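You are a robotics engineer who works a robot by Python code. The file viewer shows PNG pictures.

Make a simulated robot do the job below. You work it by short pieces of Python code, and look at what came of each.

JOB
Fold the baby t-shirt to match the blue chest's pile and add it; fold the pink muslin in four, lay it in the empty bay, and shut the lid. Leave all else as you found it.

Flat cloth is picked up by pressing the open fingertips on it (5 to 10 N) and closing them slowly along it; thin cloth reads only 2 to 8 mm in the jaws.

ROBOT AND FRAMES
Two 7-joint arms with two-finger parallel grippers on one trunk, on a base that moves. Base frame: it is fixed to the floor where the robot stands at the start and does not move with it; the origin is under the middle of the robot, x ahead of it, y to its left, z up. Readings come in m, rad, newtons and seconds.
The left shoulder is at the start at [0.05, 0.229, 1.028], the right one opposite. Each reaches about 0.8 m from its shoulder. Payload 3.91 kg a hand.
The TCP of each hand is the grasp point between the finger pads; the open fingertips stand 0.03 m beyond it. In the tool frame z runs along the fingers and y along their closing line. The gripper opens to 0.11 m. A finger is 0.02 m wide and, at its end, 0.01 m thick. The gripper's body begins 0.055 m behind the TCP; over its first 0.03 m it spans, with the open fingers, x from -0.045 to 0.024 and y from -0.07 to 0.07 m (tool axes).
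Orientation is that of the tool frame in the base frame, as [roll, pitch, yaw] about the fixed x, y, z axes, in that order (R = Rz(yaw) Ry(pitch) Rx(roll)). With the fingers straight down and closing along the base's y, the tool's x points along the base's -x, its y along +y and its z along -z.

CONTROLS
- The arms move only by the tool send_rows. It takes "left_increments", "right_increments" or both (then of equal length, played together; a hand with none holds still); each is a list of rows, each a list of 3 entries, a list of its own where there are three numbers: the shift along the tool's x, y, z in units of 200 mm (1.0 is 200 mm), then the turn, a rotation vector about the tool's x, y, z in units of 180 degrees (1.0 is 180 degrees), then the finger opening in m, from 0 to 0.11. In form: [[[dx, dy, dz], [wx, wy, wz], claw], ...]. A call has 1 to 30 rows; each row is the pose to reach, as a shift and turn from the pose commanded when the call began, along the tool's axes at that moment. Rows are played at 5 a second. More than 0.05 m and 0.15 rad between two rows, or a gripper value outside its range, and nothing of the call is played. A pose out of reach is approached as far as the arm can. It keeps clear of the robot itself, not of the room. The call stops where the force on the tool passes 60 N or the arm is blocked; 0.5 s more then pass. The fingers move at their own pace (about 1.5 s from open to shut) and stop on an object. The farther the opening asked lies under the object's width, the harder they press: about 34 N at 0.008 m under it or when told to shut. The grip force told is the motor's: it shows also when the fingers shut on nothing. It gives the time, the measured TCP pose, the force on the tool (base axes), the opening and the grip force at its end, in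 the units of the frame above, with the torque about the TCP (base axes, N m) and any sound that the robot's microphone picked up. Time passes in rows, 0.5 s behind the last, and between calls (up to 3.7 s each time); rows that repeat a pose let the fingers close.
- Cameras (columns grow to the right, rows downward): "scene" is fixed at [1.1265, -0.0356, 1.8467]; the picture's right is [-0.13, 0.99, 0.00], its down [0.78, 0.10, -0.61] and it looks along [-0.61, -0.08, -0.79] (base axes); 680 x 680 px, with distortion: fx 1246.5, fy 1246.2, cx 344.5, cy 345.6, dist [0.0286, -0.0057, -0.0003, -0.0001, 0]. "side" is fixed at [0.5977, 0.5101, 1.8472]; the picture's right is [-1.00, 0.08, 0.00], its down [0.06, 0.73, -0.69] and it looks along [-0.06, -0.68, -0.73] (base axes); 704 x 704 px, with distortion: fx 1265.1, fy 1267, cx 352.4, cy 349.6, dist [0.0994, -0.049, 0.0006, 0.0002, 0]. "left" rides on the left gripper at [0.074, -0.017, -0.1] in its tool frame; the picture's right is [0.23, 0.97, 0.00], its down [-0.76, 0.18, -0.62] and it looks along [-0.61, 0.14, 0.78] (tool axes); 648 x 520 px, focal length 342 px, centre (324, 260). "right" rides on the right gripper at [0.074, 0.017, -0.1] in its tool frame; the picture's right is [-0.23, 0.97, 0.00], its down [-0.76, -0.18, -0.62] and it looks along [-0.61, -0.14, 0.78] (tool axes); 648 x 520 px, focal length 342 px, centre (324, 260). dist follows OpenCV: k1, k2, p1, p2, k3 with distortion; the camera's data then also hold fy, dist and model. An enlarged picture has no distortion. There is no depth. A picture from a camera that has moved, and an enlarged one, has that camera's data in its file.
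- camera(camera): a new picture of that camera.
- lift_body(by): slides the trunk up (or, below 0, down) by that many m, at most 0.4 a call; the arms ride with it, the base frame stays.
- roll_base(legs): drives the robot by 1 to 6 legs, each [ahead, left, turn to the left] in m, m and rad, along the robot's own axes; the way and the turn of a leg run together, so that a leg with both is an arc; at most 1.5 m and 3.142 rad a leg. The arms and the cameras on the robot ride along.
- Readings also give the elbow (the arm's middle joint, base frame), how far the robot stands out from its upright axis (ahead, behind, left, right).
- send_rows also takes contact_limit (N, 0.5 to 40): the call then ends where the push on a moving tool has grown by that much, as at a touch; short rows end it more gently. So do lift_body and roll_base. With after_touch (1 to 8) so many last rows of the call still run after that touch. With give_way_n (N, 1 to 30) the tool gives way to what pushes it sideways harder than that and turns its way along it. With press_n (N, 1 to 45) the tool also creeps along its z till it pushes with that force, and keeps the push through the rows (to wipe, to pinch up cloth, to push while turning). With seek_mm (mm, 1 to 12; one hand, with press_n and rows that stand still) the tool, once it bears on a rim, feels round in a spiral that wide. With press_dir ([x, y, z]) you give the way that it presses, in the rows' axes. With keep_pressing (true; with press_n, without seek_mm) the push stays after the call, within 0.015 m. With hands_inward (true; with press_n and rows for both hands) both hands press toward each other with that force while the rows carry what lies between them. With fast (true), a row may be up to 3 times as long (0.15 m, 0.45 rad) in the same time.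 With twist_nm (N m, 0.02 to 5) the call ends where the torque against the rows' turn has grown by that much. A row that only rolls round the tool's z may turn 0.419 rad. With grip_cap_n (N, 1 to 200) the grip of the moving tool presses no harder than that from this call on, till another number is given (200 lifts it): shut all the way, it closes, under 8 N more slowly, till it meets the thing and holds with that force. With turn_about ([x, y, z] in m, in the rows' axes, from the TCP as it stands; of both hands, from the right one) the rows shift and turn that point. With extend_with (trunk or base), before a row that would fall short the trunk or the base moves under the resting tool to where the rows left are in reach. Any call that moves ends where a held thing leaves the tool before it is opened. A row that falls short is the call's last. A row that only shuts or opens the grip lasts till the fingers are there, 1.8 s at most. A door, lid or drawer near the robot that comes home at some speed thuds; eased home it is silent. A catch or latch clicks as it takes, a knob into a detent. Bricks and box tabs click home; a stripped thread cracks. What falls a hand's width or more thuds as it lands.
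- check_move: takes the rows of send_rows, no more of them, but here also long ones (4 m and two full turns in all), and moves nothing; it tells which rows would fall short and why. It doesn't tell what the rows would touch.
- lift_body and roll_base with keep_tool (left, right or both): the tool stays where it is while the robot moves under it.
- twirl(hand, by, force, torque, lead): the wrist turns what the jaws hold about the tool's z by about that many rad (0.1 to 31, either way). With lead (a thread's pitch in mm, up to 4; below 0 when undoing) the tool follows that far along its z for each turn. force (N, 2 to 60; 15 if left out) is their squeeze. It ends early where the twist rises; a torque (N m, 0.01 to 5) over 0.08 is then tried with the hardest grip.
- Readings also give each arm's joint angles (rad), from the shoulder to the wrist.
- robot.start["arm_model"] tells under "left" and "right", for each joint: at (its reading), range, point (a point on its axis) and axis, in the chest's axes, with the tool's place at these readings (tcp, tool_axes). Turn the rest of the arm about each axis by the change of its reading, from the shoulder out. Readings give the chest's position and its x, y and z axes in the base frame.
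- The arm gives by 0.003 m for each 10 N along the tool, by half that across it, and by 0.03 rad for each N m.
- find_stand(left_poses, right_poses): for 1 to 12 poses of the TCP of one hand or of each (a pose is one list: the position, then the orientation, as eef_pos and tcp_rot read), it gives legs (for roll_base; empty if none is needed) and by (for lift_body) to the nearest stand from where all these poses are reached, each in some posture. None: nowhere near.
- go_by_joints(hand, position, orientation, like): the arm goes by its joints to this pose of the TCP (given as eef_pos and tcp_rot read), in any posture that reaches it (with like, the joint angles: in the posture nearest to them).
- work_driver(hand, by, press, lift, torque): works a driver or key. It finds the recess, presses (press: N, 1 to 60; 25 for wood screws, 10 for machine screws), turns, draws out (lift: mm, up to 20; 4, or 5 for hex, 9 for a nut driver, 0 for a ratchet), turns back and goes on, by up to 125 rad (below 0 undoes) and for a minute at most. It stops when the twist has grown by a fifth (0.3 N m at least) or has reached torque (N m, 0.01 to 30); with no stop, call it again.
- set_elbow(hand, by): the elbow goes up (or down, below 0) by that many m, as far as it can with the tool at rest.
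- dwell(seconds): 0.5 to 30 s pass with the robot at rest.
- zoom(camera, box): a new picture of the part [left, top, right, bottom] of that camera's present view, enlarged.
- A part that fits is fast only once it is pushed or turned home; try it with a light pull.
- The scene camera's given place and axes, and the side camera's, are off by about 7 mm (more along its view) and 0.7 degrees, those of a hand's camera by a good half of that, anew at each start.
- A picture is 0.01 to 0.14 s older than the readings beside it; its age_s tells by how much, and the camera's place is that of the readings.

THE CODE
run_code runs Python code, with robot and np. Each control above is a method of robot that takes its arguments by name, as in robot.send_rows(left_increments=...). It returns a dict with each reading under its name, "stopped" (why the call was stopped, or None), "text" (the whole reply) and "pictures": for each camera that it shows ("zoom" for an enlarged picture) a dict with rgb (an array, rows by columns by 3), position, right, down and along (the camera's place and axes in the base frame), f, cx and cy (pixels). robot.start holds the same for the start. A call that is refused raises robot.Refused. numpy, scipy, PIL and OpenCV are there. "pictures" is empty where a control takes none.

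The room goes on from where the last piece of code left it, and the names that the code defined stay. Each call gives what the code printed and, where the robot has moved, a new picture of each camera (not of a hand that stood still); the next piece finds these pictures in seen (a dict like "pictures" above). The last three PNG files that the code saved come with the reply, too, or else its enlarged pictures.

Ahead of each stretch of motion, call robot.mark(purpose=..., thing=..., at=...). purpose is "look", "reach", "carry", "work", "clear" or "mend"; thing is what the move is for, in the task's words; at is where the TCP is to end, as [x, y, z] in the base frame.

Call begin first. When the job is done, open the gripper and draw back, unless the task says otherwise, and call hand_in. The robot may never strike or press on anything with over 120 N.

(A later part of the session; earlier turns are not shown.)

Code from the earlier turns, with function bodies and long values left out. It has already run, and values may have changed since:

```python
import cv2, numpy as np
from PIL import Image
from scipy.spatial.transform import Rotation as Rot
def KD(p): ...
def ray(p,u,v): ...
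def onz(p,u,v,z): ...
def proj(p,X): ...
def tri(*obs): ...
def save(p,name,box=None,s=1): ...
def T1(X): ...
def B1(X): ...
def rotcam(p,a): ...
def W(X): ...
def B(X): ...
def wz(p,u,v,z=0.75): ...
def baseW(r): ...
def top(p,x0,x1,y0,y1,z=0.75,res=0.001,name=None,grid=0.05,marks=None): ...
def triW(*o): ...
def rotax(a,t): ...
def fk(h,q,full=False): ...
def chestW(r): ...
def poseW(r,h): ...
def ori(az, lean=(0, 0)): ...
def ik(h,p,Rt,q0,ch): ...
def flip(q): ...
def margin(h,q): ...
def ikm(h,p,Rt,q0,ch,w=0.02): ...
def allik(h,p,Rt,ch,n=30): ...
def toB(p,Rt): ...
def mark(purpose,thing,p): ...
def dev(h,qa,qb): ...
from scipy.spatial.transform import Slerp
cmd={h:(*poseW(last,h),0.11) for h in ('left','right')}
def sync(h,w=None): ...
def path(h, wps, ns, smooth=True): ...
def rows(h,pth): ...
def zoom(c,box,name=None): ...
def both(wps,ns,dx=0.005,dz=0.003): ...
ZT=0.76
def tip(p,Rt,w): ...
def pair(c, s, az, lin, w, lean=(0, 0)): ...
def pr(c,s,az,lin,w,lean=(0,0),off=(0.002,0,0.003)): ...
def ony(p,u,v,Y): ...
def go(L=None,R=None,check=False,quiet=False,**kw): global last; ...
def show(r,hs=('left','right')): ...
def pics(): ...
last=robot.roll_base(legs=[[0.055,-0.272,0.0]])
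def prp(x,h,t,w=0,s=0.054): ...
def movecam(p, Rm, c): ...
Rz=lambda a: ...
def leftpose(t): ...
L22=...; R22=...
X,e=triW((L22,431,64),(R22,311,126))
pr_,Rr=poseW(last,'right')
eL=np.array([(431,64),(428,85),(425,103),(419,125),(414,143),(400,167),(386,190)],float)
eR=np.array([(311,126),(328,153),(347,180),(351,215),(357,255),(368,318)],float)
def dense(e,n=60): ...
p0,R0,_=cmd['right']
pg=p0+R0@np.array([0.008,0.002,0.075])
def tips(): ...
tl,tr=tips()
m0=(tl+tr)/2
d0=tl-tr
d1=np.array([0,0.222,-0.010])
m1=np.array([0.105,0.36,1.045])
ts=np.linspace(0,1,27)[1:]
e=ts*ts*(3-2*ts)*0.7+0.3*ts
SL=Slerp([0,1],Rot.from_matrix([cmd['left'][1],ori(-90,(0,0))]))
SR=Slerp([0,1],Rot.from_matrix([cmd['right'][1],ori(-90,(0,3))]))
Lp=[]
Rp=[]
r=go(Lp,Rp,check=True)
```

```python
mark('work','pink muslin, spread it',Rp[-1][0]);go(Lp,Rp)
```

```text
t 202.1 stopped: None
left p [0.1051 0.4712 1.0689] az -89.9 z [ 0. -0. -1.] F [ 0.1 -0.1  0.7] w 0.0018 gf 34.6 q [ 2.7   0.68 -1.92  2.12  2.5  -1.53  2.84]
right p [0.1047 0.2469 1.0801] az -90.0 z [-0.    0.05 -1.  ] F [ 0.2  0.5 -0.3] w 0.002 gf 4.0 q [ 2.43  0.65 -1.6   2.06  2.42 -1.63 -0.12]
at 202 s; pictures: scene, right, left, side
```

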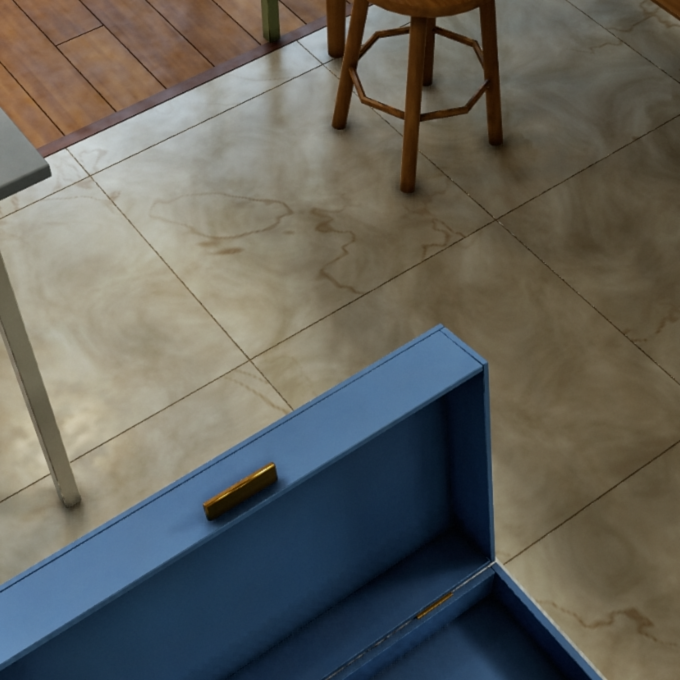

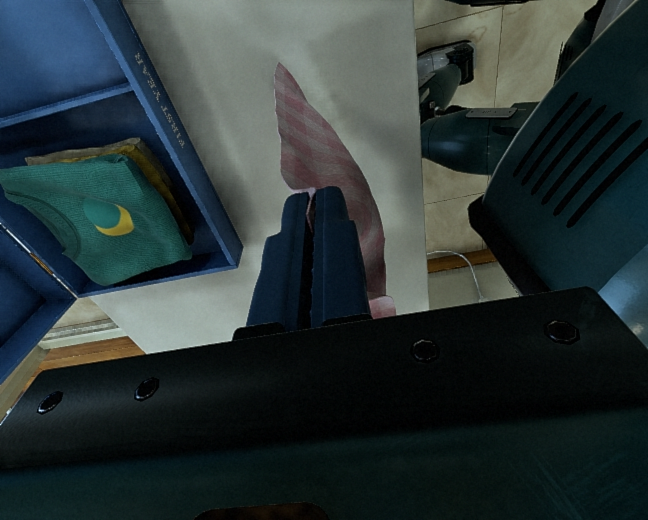

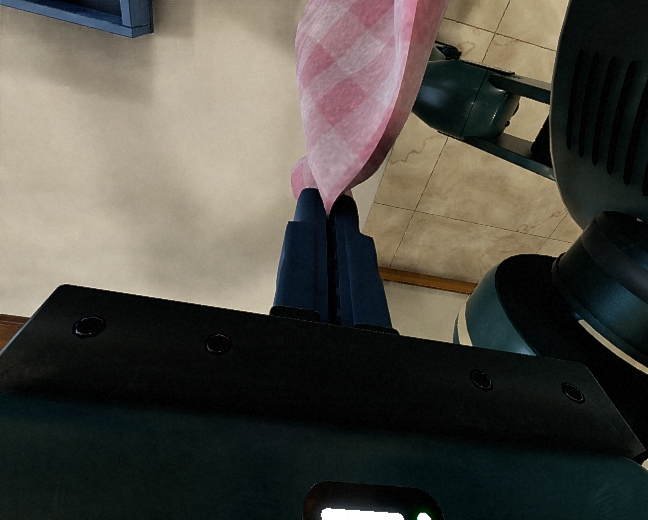

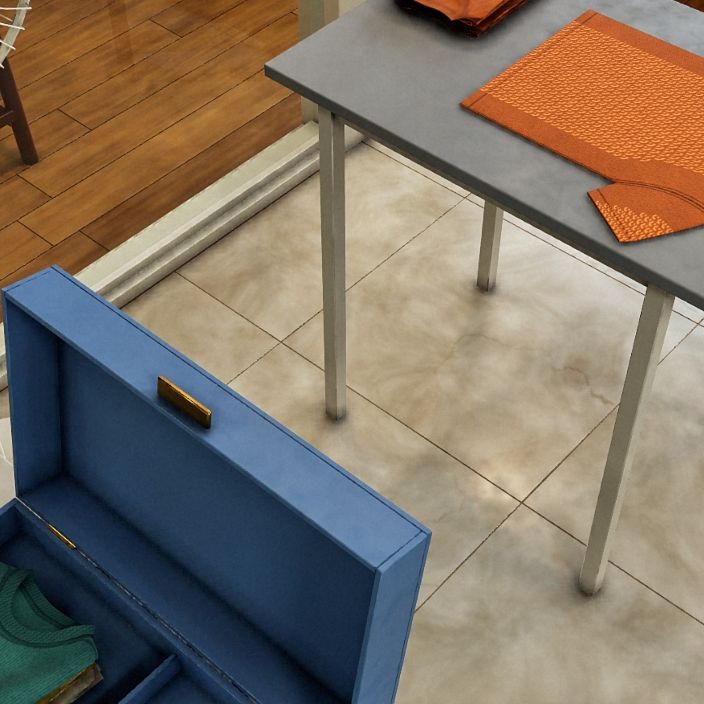

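```python
Lp=path('left',[tip([0.105,0.489,1.040],ori(-90),0)],[6])
mark('work','pink muslin, spread it',Lp[-1][0]);go(Lp,None,contact_limit=2.5)
L24,R24=pics();zoom('right',[220,40,460,330],'a.png')
```

```text
t 203.7 stopped: None
left p [0.1056 0.4895 1.0686] az -89.8 z [ 0. -0. -1.] F [-0.3 -0.2  0.3] w 0.0018 gf 33.9 q [ 2.7   0.74 -1.93  2.14  2.48 -1.56  2.82]
at 204 s; pictures: scene, left, side, a.png
```

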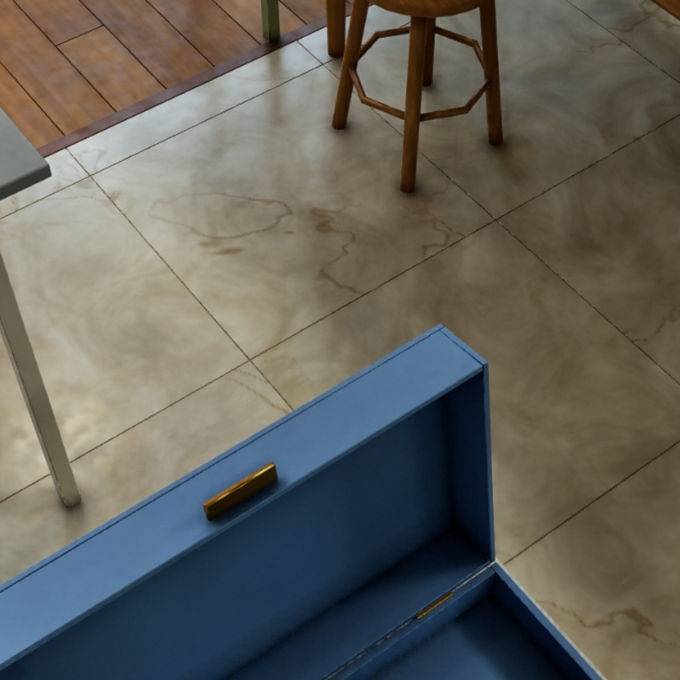

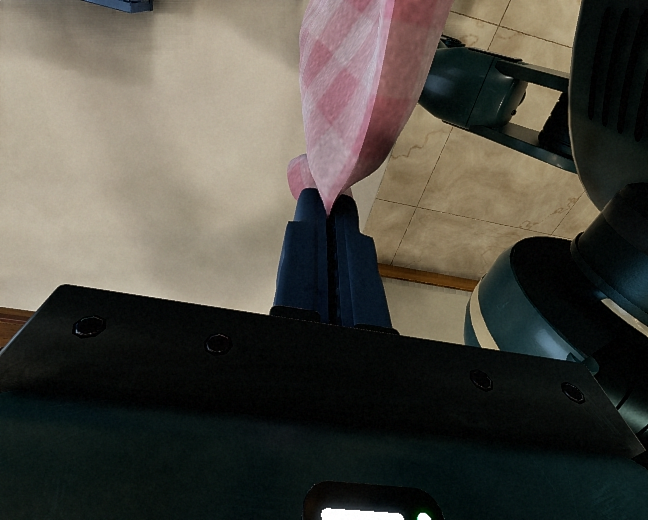

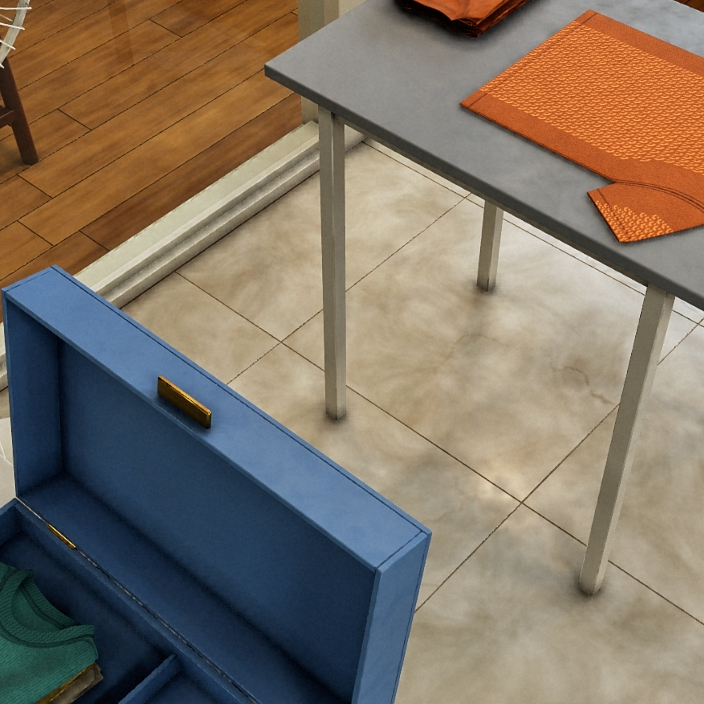

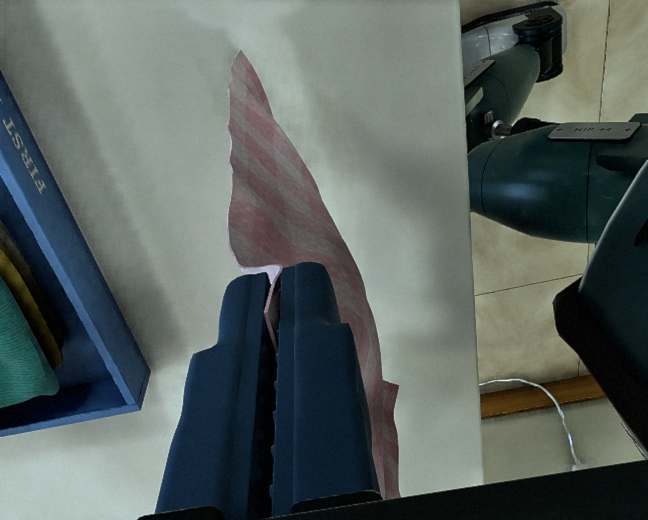

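```python
Lp=path('left',[tip([0.105,0.525,1.040],ori(-90),0)],[14])
mark('work','pink muslin, spread it',Lp[-1][0]);go(Lp,None,contact_limit=1.5)
L24,R24=pics();zoom('right',[220,40,460,330],'a.png');print(tips())
```

```text
t 206.4 stopped: stopped in row 10 (left hand): the force on the tool changed by as much as was asked; the commanded pose now lies on the row's line, as far along as the tool got
left p [0.105  0.5108 1.0689] az -89.8 z [ 0. -0. -1.] F [ 0.2 -1.5  0.2] w 0.0018 gf 34.0 q [ 2.71  0.82 -1.94  2.16  2.46 -1.61  2.79]
  >> stopped in row 10 (left hand): the force on the tool changed by as much as was asked; the commanded pose now lies on the row's line, as far along as the tool got
[array([0.1051, 0.5107, 1.0389]), array([0.105, 0.249, 1.05 ])]
at 206 s; pictures: scene, left, side, a.png
```

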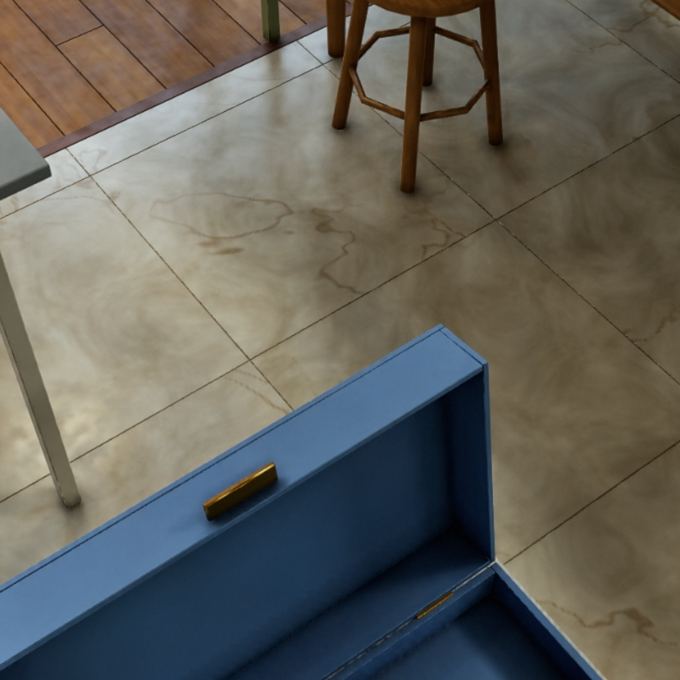

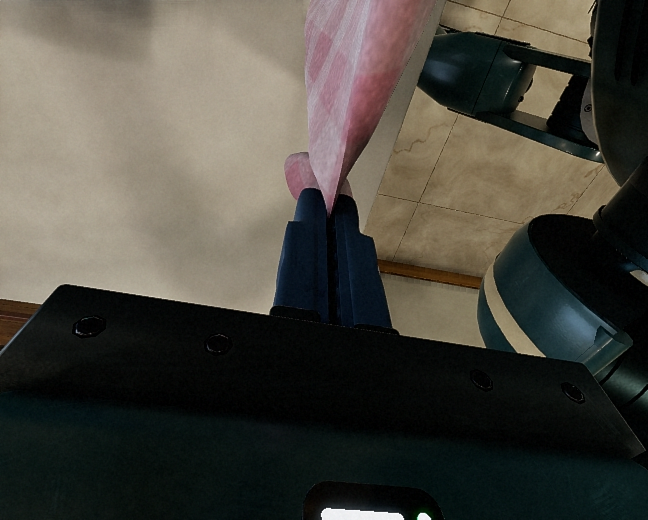

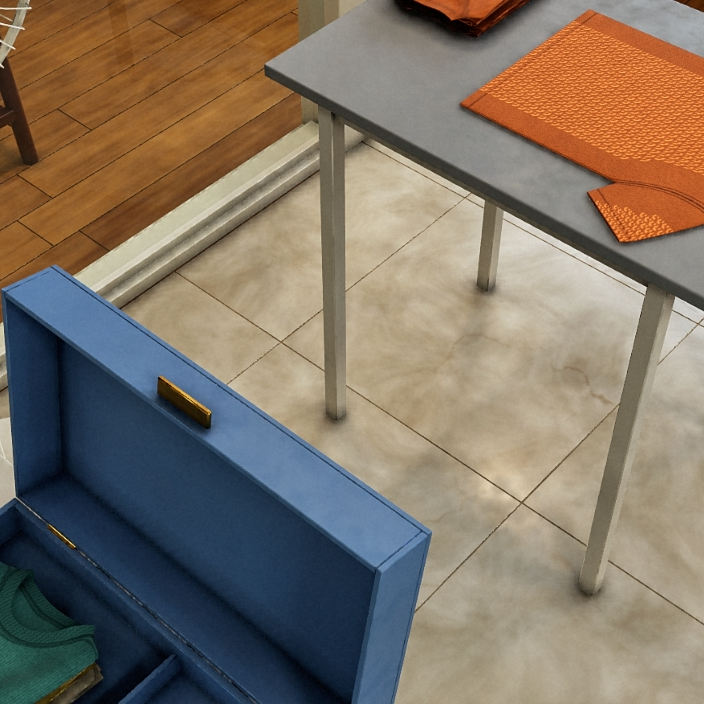

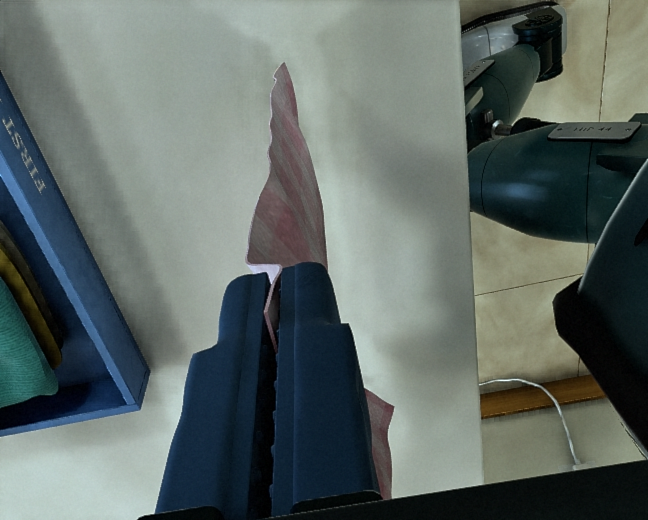

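```python
MYL,MYR=0.5085,0.2495
def mus(wps,ns,w=0,dzl=-0.011):
    Lp=path('left',[tip([x,MYL,ZT+h+dzl],ori(-90,(t,0)),w) for x,h,t in wps],ns)
    Rp=path('right',[tip([x+0.003,MYR,ZT+h],ori(-90,(t,3)),w) for x,h,t in wps],ns);return Lp,Rp
Lp,Rp=mus([(0.106,0.263,0),(0.132,0.243,0),(0.195,0.184,0),(0.255,0.126,0)],[3,5,10,11])
r=go(Lp,Rp,check=True)
if 'fall short' not in r['text']:
    mark('work','pink muslin, lay its lower half down',Rp[-1][0]);go(Lp,Rp)
    L25,R25=pics()
    a=top(L25,0.04,0.32,0.36,0.62,z=0.763,res=0.0005,grid=0.02);b=top(R25,0.04,0.32,0.2,0.54,z=0.763,res=0.0005,grid=0.02)
    Image.fromarray(np.hstack([np.array(a),np.array(b)])).save('a.png')
```

```text
every row is in reach
t 213.2 stopped: None
left p [0.2553 0.5082 0.9051] az -89.9 z [ 0.  0. -1.] F [-0.1 -0.2  0.6] w 0.0018 gf 33.8 q [ 2.24  0.65 -2.18  1.93  2.02 -1.26  2.62]
right p [0.2576 0.2471 0.9156] az -90.2 z [-0.    0.05 -1.  ] F [-0.2  0.6 -0.1] w 0.002 gf 3.1 q [ 2.02  0.56 -1.87  1.85  1.94 -1.38 -0.37]
at 213 s; pictures: scene, right, left, side, a.png
```

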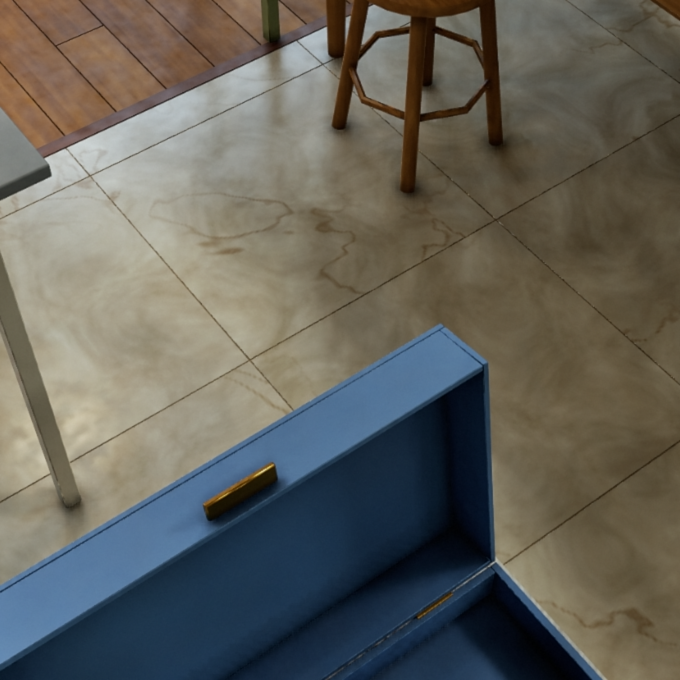

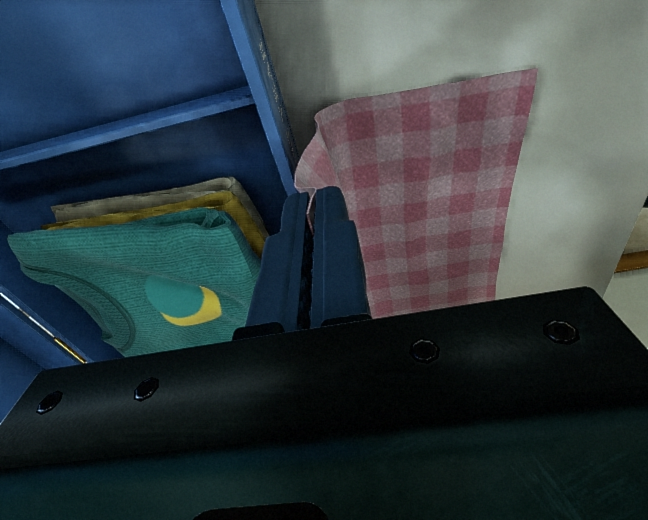

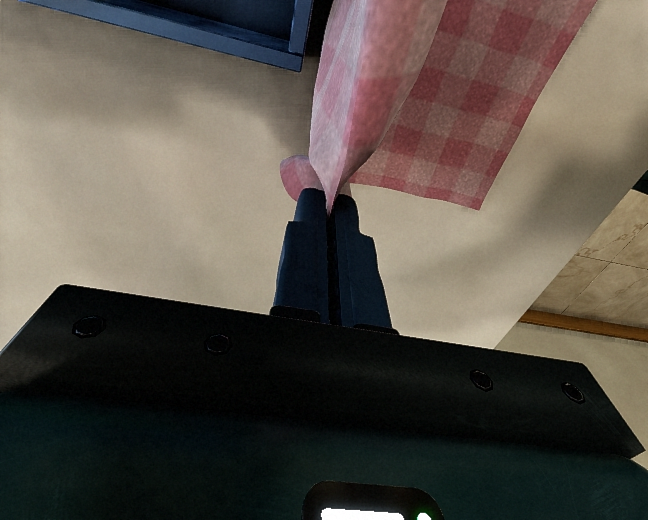

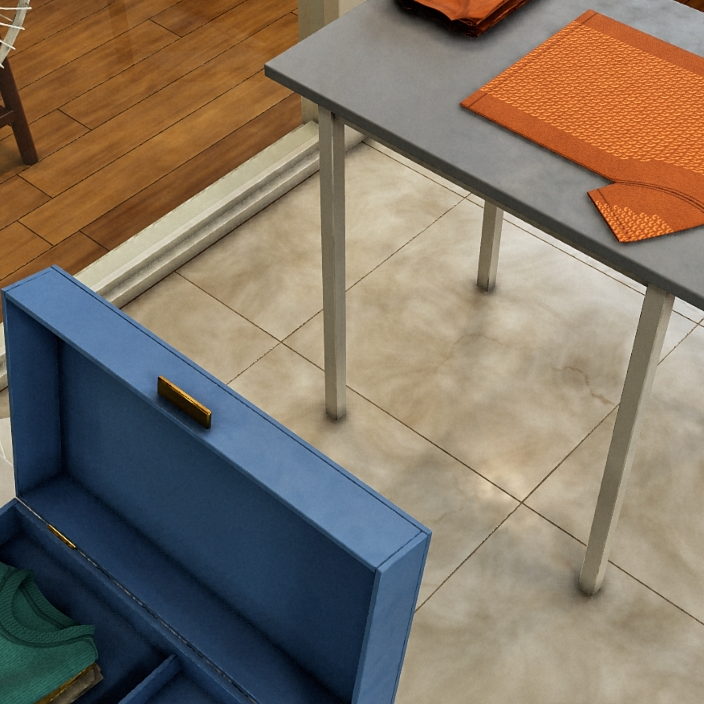

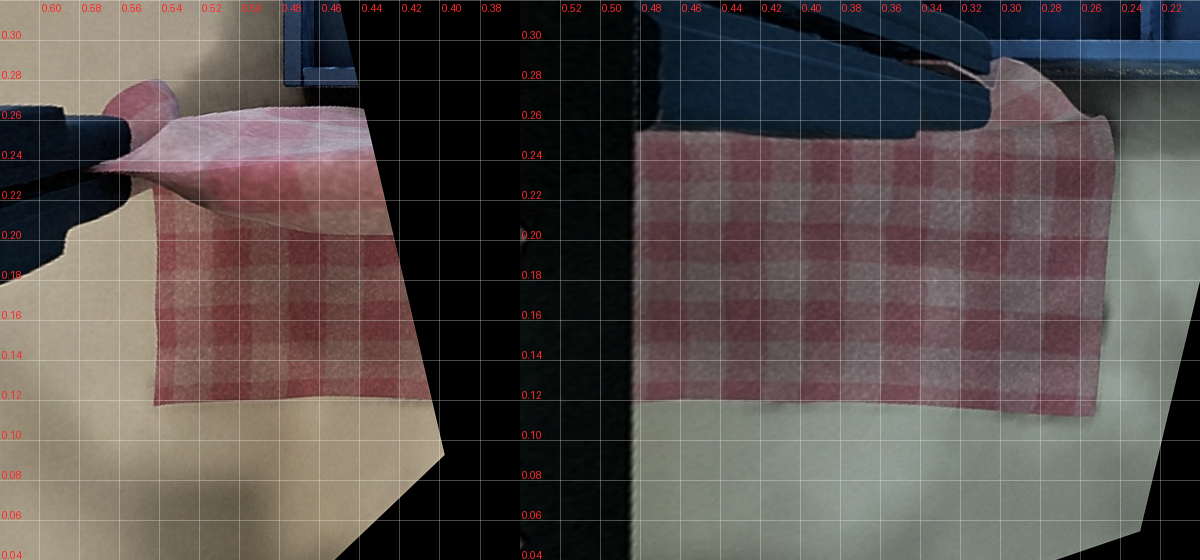

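```python
ns=[4,7,7,7]
Lw=[(0.237,0.511,0.113,3),(0.203,0.518,0.078,6),(0.174,0.523,0.038,5),(0.154,0.5245,0.010,0)]
Rw=[(0.237,0.252,0.125,3),(0.196,0.259,0.087,8),(0.160,0.264,0.042,8),(0.136,0.2655,0.013,6)]
Lp=path('left',[tip([x,y,ZT+h],ori(-90,(t,0)),0) for x,y,h,t in Lw],ns)
Rp=path('right',[tip([x,y,ZT+h],ori(-90,(t,2)),0) for x,y,h,t in Rw],ns)
r=go(Lp,Rp,check=True)
if 'fall short' not in r['text']:
    mark('work','pink muslin, first fold',Rp[-1][0]);go(Lp,Rp)
```

```text
every row is in reach
t 218.9 stopped: None
left p [0.1538 0.5241 0.8   ] az -89.8 z [ 0.  0. -1.] F [ 0.4 -0.2  0.9] w 0.0018 gf 33.8 q [ 2.    0.83 -2.2   2.35  1.57 -1.16  3.  ]
right p [0.132  0.2641 0.8027] az -89.9 z [ 0.1   0.03 -0.99] F [-0.2  0.1 -0.1] w 0.002 gf 3.7 q [ 1.93  0.48 -2.06  2.36  1.47 -1.12  0.28]
at 219 s; pictures: scene, right, left, side
```

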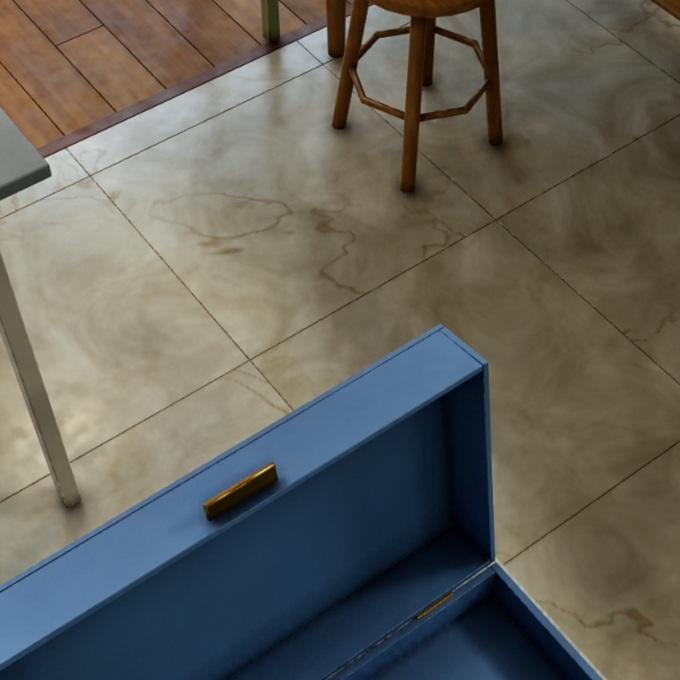

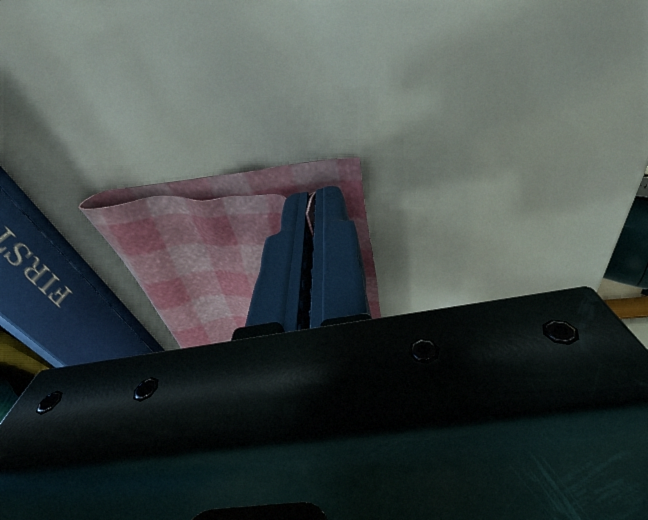

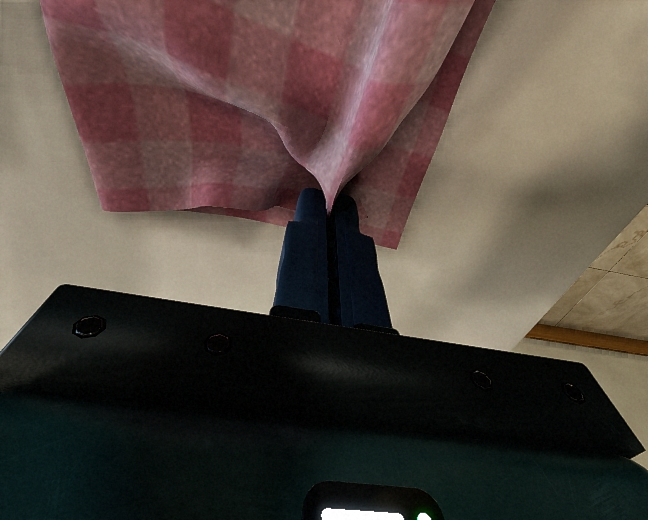

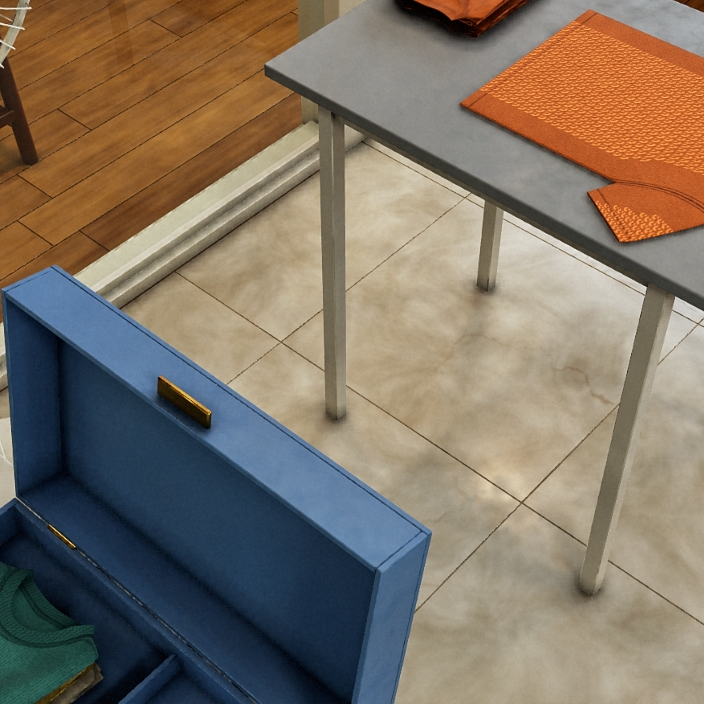

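```python
Lp=path('left',[tip([0.139,0.5255,ZT+0.007],ori(-97,(-2,0)),0.036),(None,None,None)],[6,1],smooth=False)
Rp=path('right',[tip([0.120,0.2645,ZT+0.011],ori(-90,(4,2)),0.034),(None,None,None)],[6,1],smooth=False)
r=go(Lp,Rp,check=True)
if 'fall short' not in r['text']:
    mark('clear','pink muslin, let the corners go',Rp[-1][0]);go(Lp,Rp)
    zoom('right',[200,110,440,300],'a.png');zoom('left',[210,100,450,290],'b.png')
```

```text
every row is in reach
t 220.5 stopped: None
left p [0.1403 0.5247 0.7967] az -97.2 z [-0.03  0.   -1.  ] F [ 0.3 -0.1  0.4] w 0.0356 gf 0.1 q [ 1.99  0.84 -2.2   2.37  1.59 -1.17  2.88]
right p [0.117  0.2626 0.8012] az -90.0 z [ 0.07  0.03 -1.  ] F [-0.2  0.3 -0.4] w 0.034 gf 0.2 q [ 1.92  0.48 -2.05  2.39  1.48 -1.12  0.3 ]
at 221 s; pictures: scene, right, left, side, a.png, b.png
```

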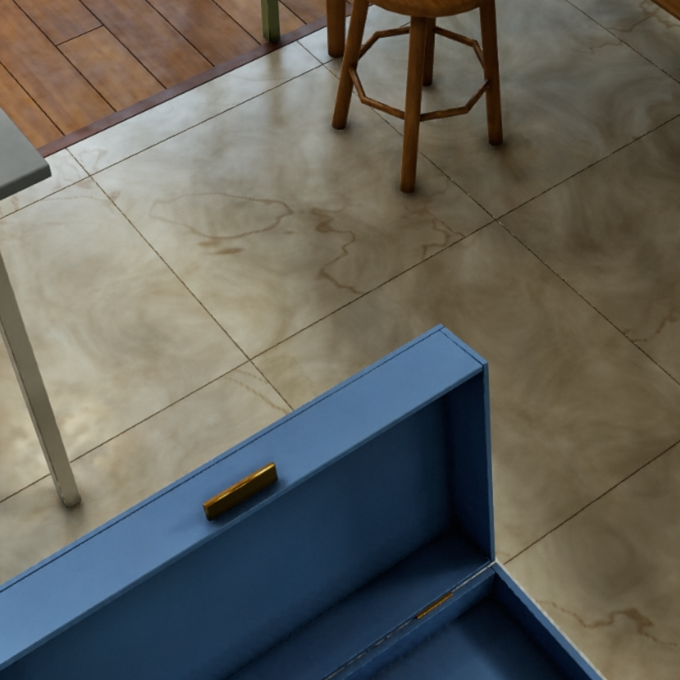

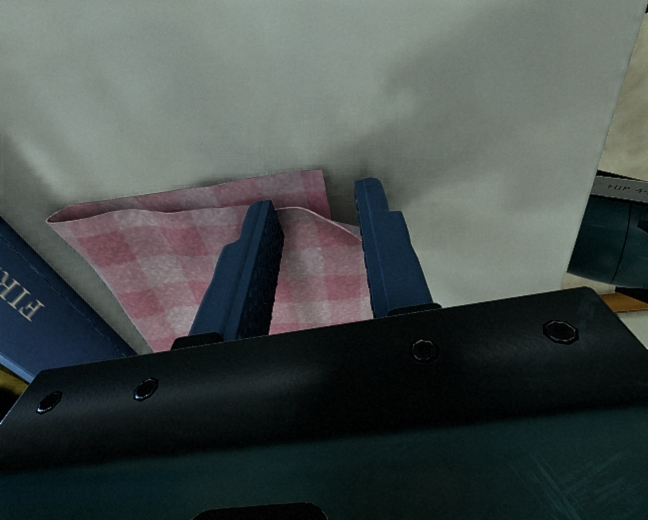

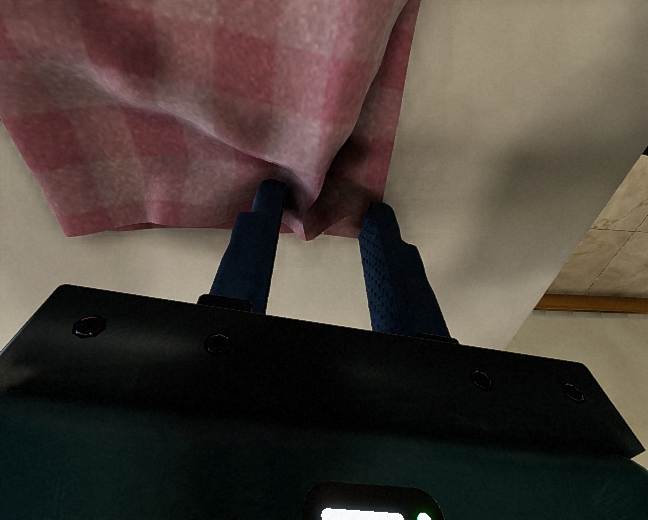

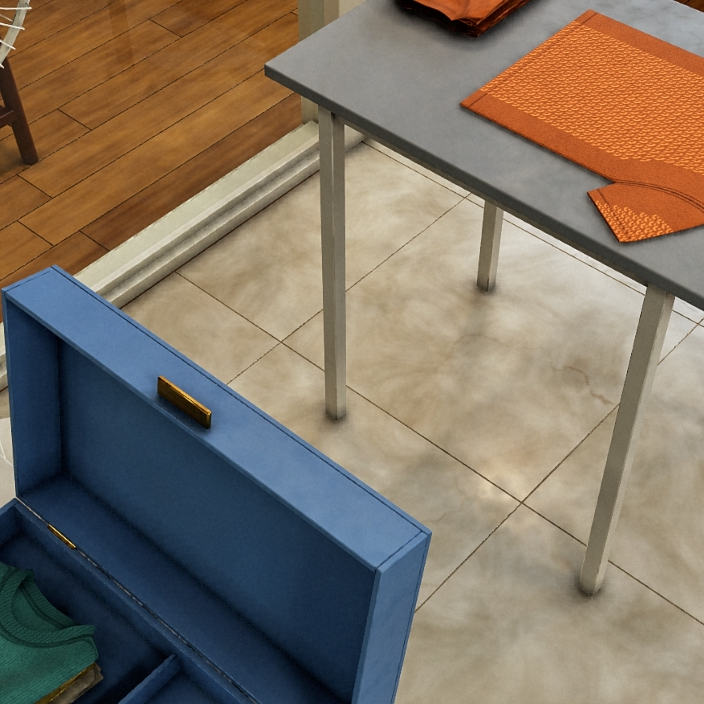

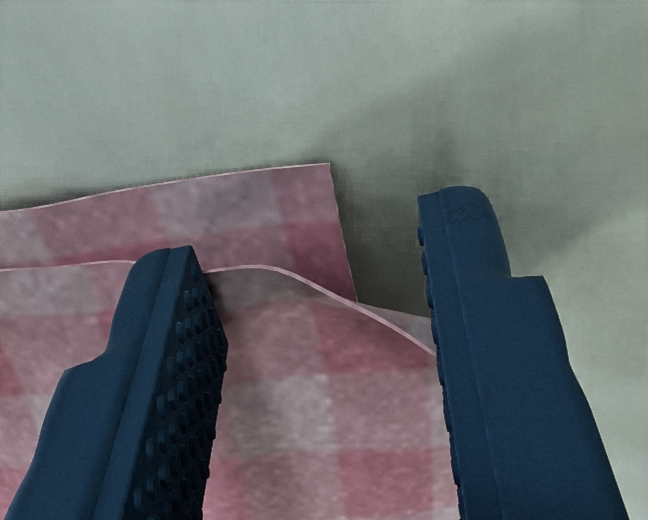

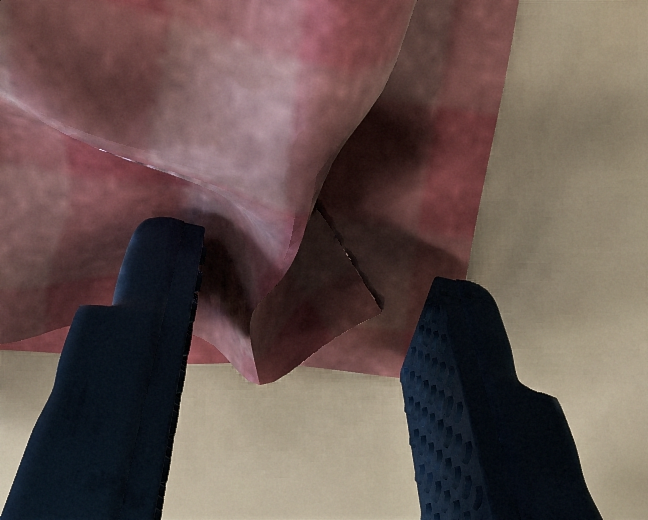

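```python
Lw=[tip([0.141,0.526,ZT+0.045],ori(260,(-2,0)),0.038)];Rw=[tip([0.118,0.263,ZT+0.048],ori(-90,(2,2)),0.038)]
Lw+=[tip([0.140,0.495,ZT+0.09],ori(225,(1,-2)),0.04),tip([0.130,0.44,ZT+0.115],ori(195,(5,-2)),0.04),tip([0.122,0.40,ZT+0.11],ori(180,(9,0)),0.04)]
Rw+=[tip([0.175,0.28,ZT+0.10],ori(-62,(-1,5)),0.04),tip([0.237,0.345,ZT+0.125],ori(-25,(-7,4)),0.04),tip([0.252,0.40,ZT+0.113],ori(0,(-9,0)),0.04)]
ns=[4,6,6,6]
Lp=path('left',Lw,ns);Rp=path('right',Rw,ns)
r=go(Lp,Rp,check=True)
if 'fall short' not in r['text']:
    mark('reach','pink muslin, middle of the folded strip',Lp[-1][0]);go(Lp,Rp)
    L26,R26=pics()
    a=top(L26,0.08,0.30,0.21,0.59,z=0.766,res=0.0005,grid=0.02);b=top(R26,0.08,0.30,0.21,0.59,z=0.766,res=0.0005,grid=0.02)
    Image.fromarray(np.vstack([np.array(a),np.array(b)])).save('a.png')
```

```text
every row is in reach
t 225.5 stopped: None
left p [0.1177 0.4    0.9001] az 179.7 z [ 0.15 -0.   -0.99] F [-0.4  0.3  0.6] w 0.0386 gf 0.0 q [ 2.14  0.42 -1.81  2.35  1.81 -1.27  1.85]
right p [0.2565 0.3989 0.9017] az 0.0 z [-0.16 -0.   -0.99] F [ 0.1  0.6 -0.3] w 0.04 gf 0.0 q [ 1.8   0.07 -1.67  1.4   1.97 -1.57 -1.84]
at 225 s; pictures: scene, right, left, side, a.png
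```

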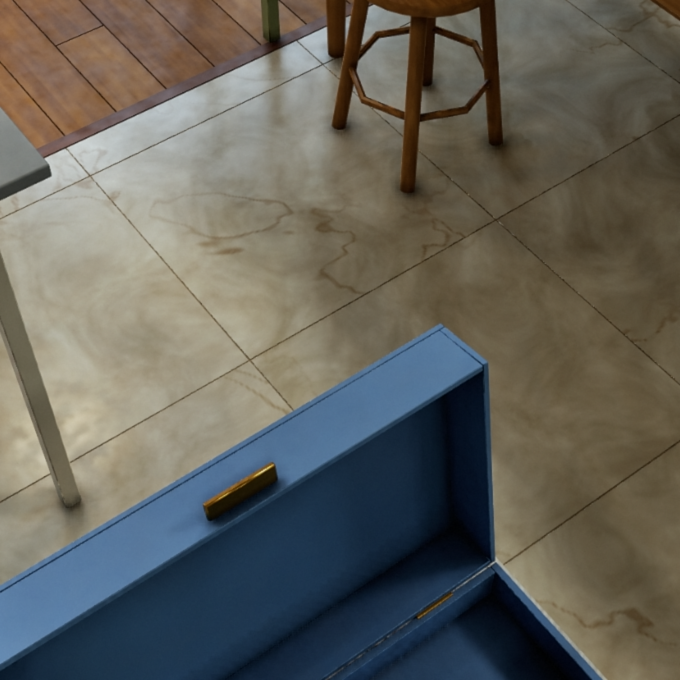

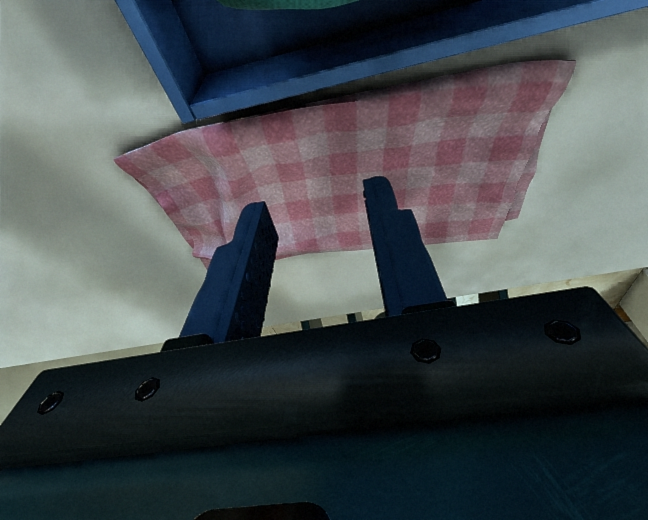

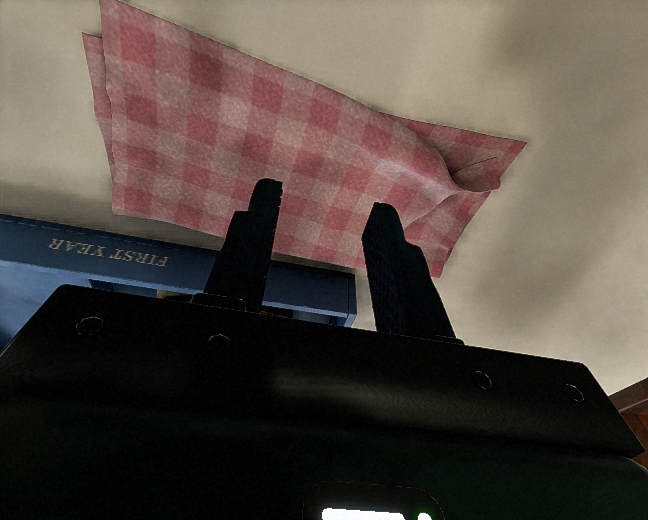

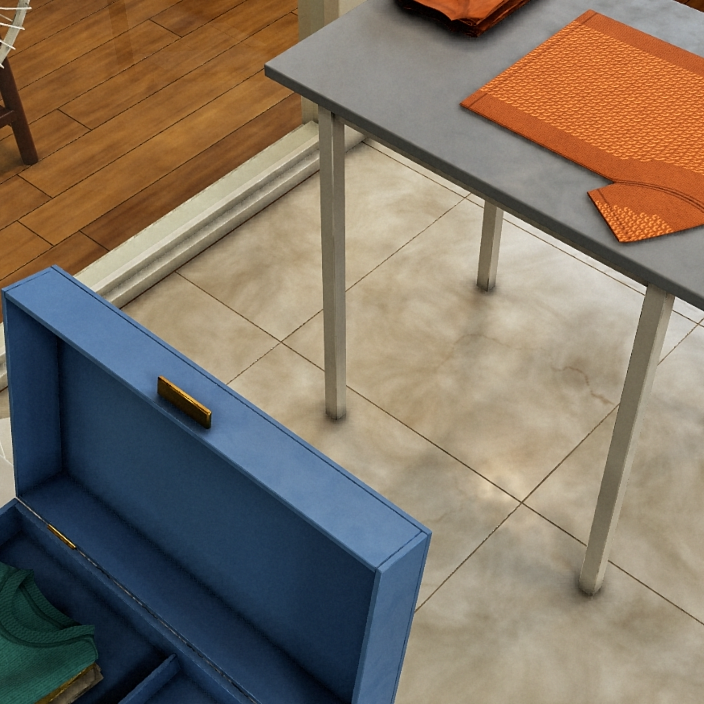

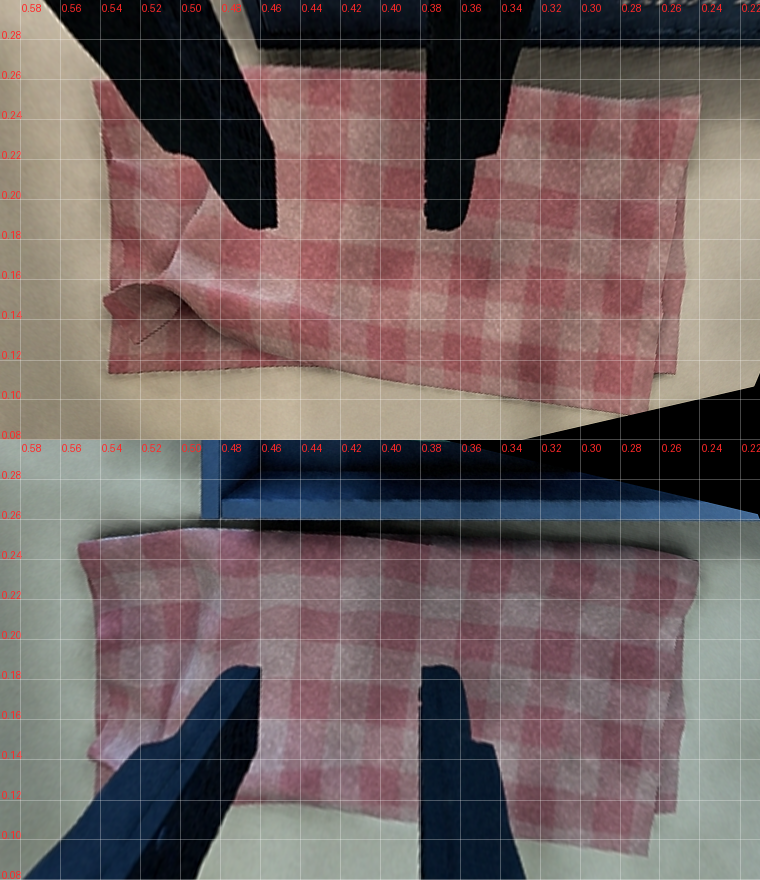

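```python
zl26=zoom('left',[410,115,545,235],'a.png');zr26=zoom('right',[160,190,250,280],'b.png')
print(zl26['f'],zl26['cx'],zl26['cy'])
top(zl26,0.10,0.20,0.47,0.56,z=0.764,res=0.00015,grid=0.01,name='c.png')
```

```text
1480.1 -341.2 628.3
at 225 s; pictures: a.png, b.png, c.png
```

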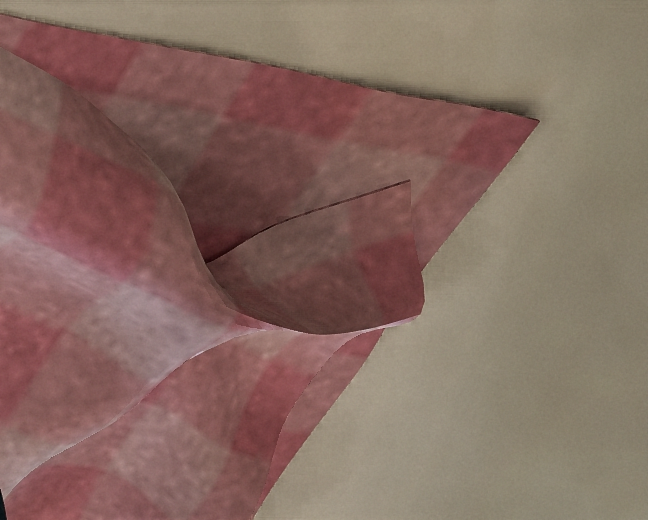

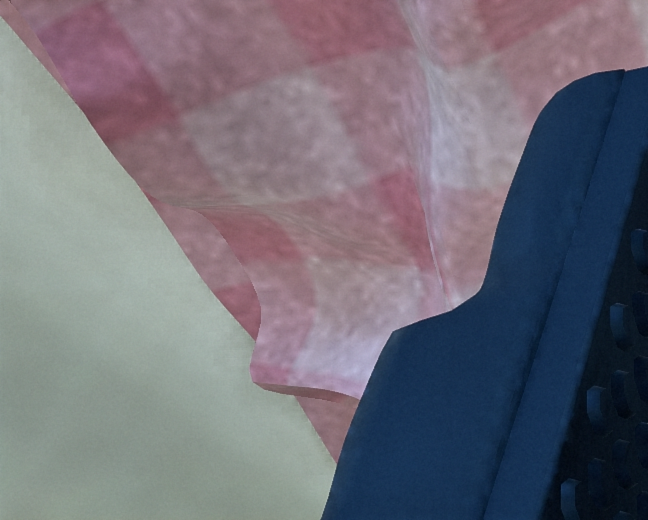

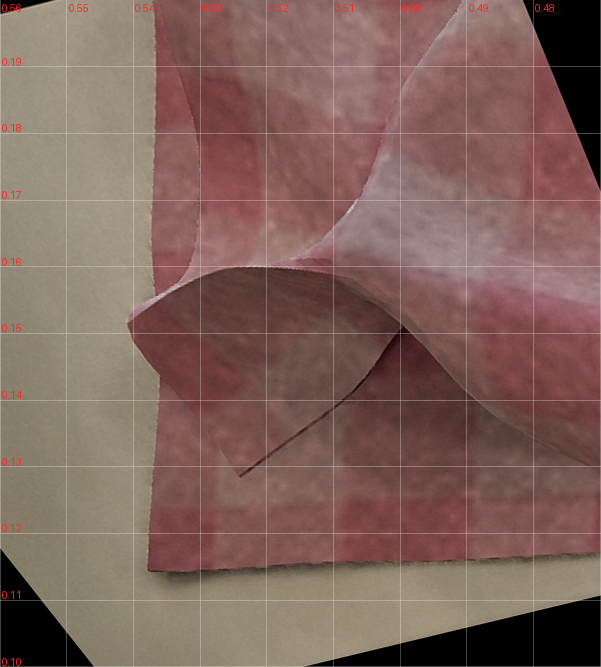

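```python
Lp=path('left',[tip([0.132,0.48,ZT+0.095],ori(150,(5,0)),0.032),tip([0.150,0.521,ZT+0.055],ori(95,(0,0)),0.025),tip([0.151,0.521,ZT+0.022],ori(90),0.024)],[5,8,4])
r=go(Lp,None,check=True)
if 'fall short' not in r['text']:
    mark('mend','pink muslin, pleat at the corner',Lp[-1][0]);go(Lp,None)
    L27=robot.camera(camera='left')['pictures']['left'];z27=zoom('left',[220,100,440,290],'a.png')
    print(proj(z27,B([[0.139,0.531,0.765],[0.129,0.531,0.765],[0.129,0.511,0.765],[0.139,0.511,0.765],[0.163,0.531,0.765],[0.173,0.511,0.765]])).round(0))
```

```text
every row is in reach
t 229.3 stopped: None
left p [0.1513 0.5204 0.8122] az 89.6 z [-0.  0. -1.] F [-0.1 -0.1  0.3] w 0.0241 gf 0.1 q [ 1.87  0.89 -2.    2.35  1.57 -1.3  -0.15]
[[257. 176.]
 [197. 163.]
 [180. 270.]
 [236. 281.]
 [397. 207.]
 [419. 318.]]
at 229 s; pictures: scene, left, side, a.png
```

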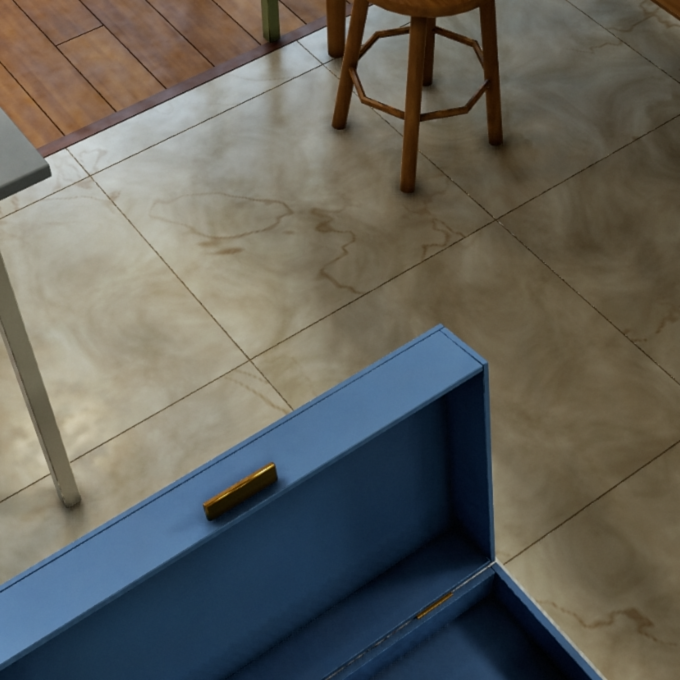

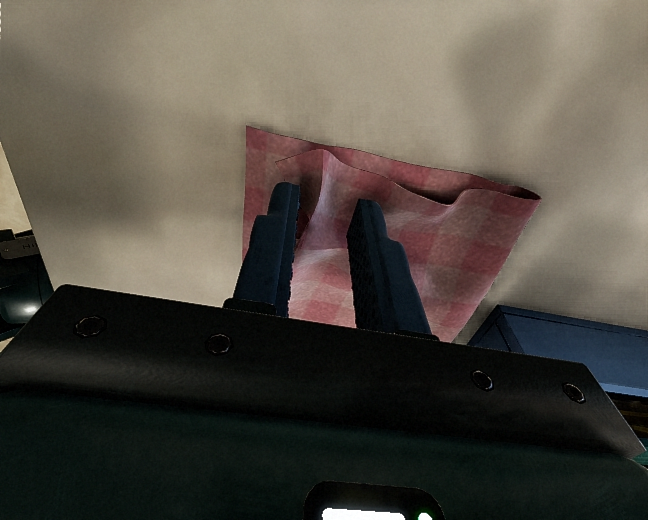

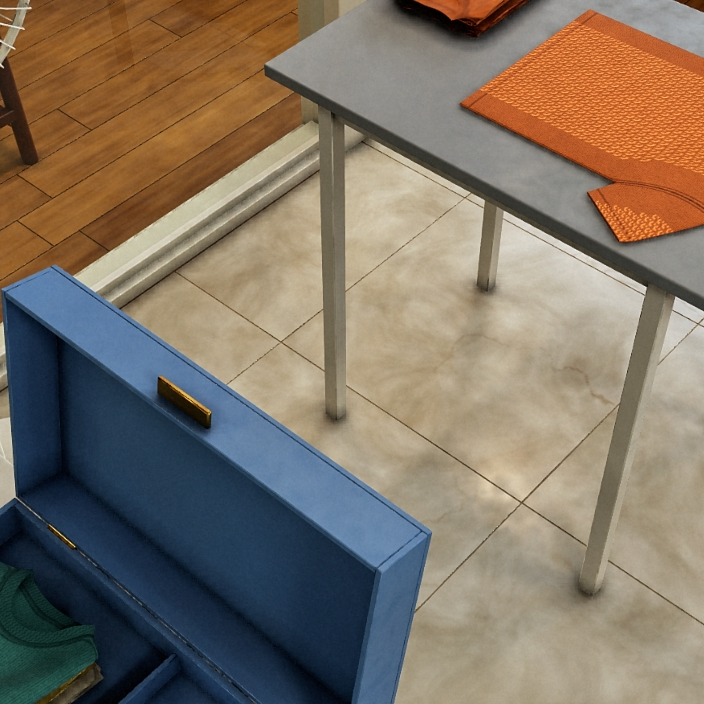

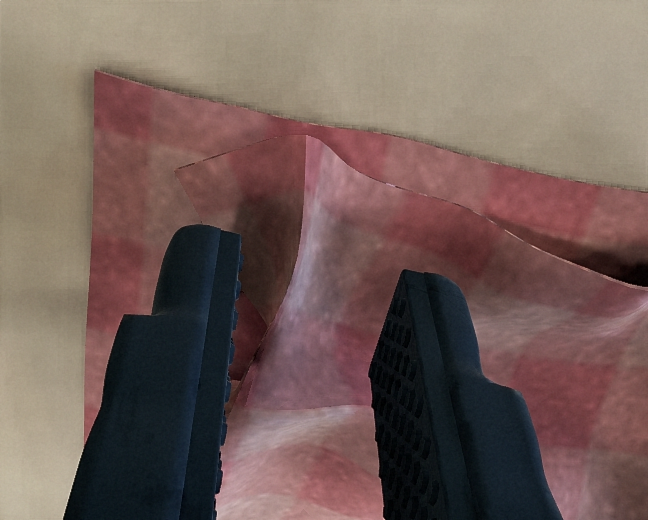

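```python
Lp=path('left',[tip([0.1525,0.524,ZT+0.007],ori(90),0.024),(None,None,None),tip([0.1385,0.526,ZT+0.007],ori(90),0.052),(None,None,None)],[3,6,7,1],smooth=False)
mark('mend','pink muslin, pleat at the corner',Lp[-1][0]);go(Lp,None,press_n=5)
z27=zoom('left',[190,80,450,290],'a.png')
```

```text
t 232.9 stopped: None
left p [0.1397 0.5257 0.7917] az 89.9 z [ 0.01  0.   -1.  ] F [ 1.3 -0.2  5. ] w 0.0517 gf 0.3 q [ 1.82  0.91 -2.04  2.4   1.47 -1.28 -0.1 ]
at 233 s; pictures: scene, left, side, a.png
```

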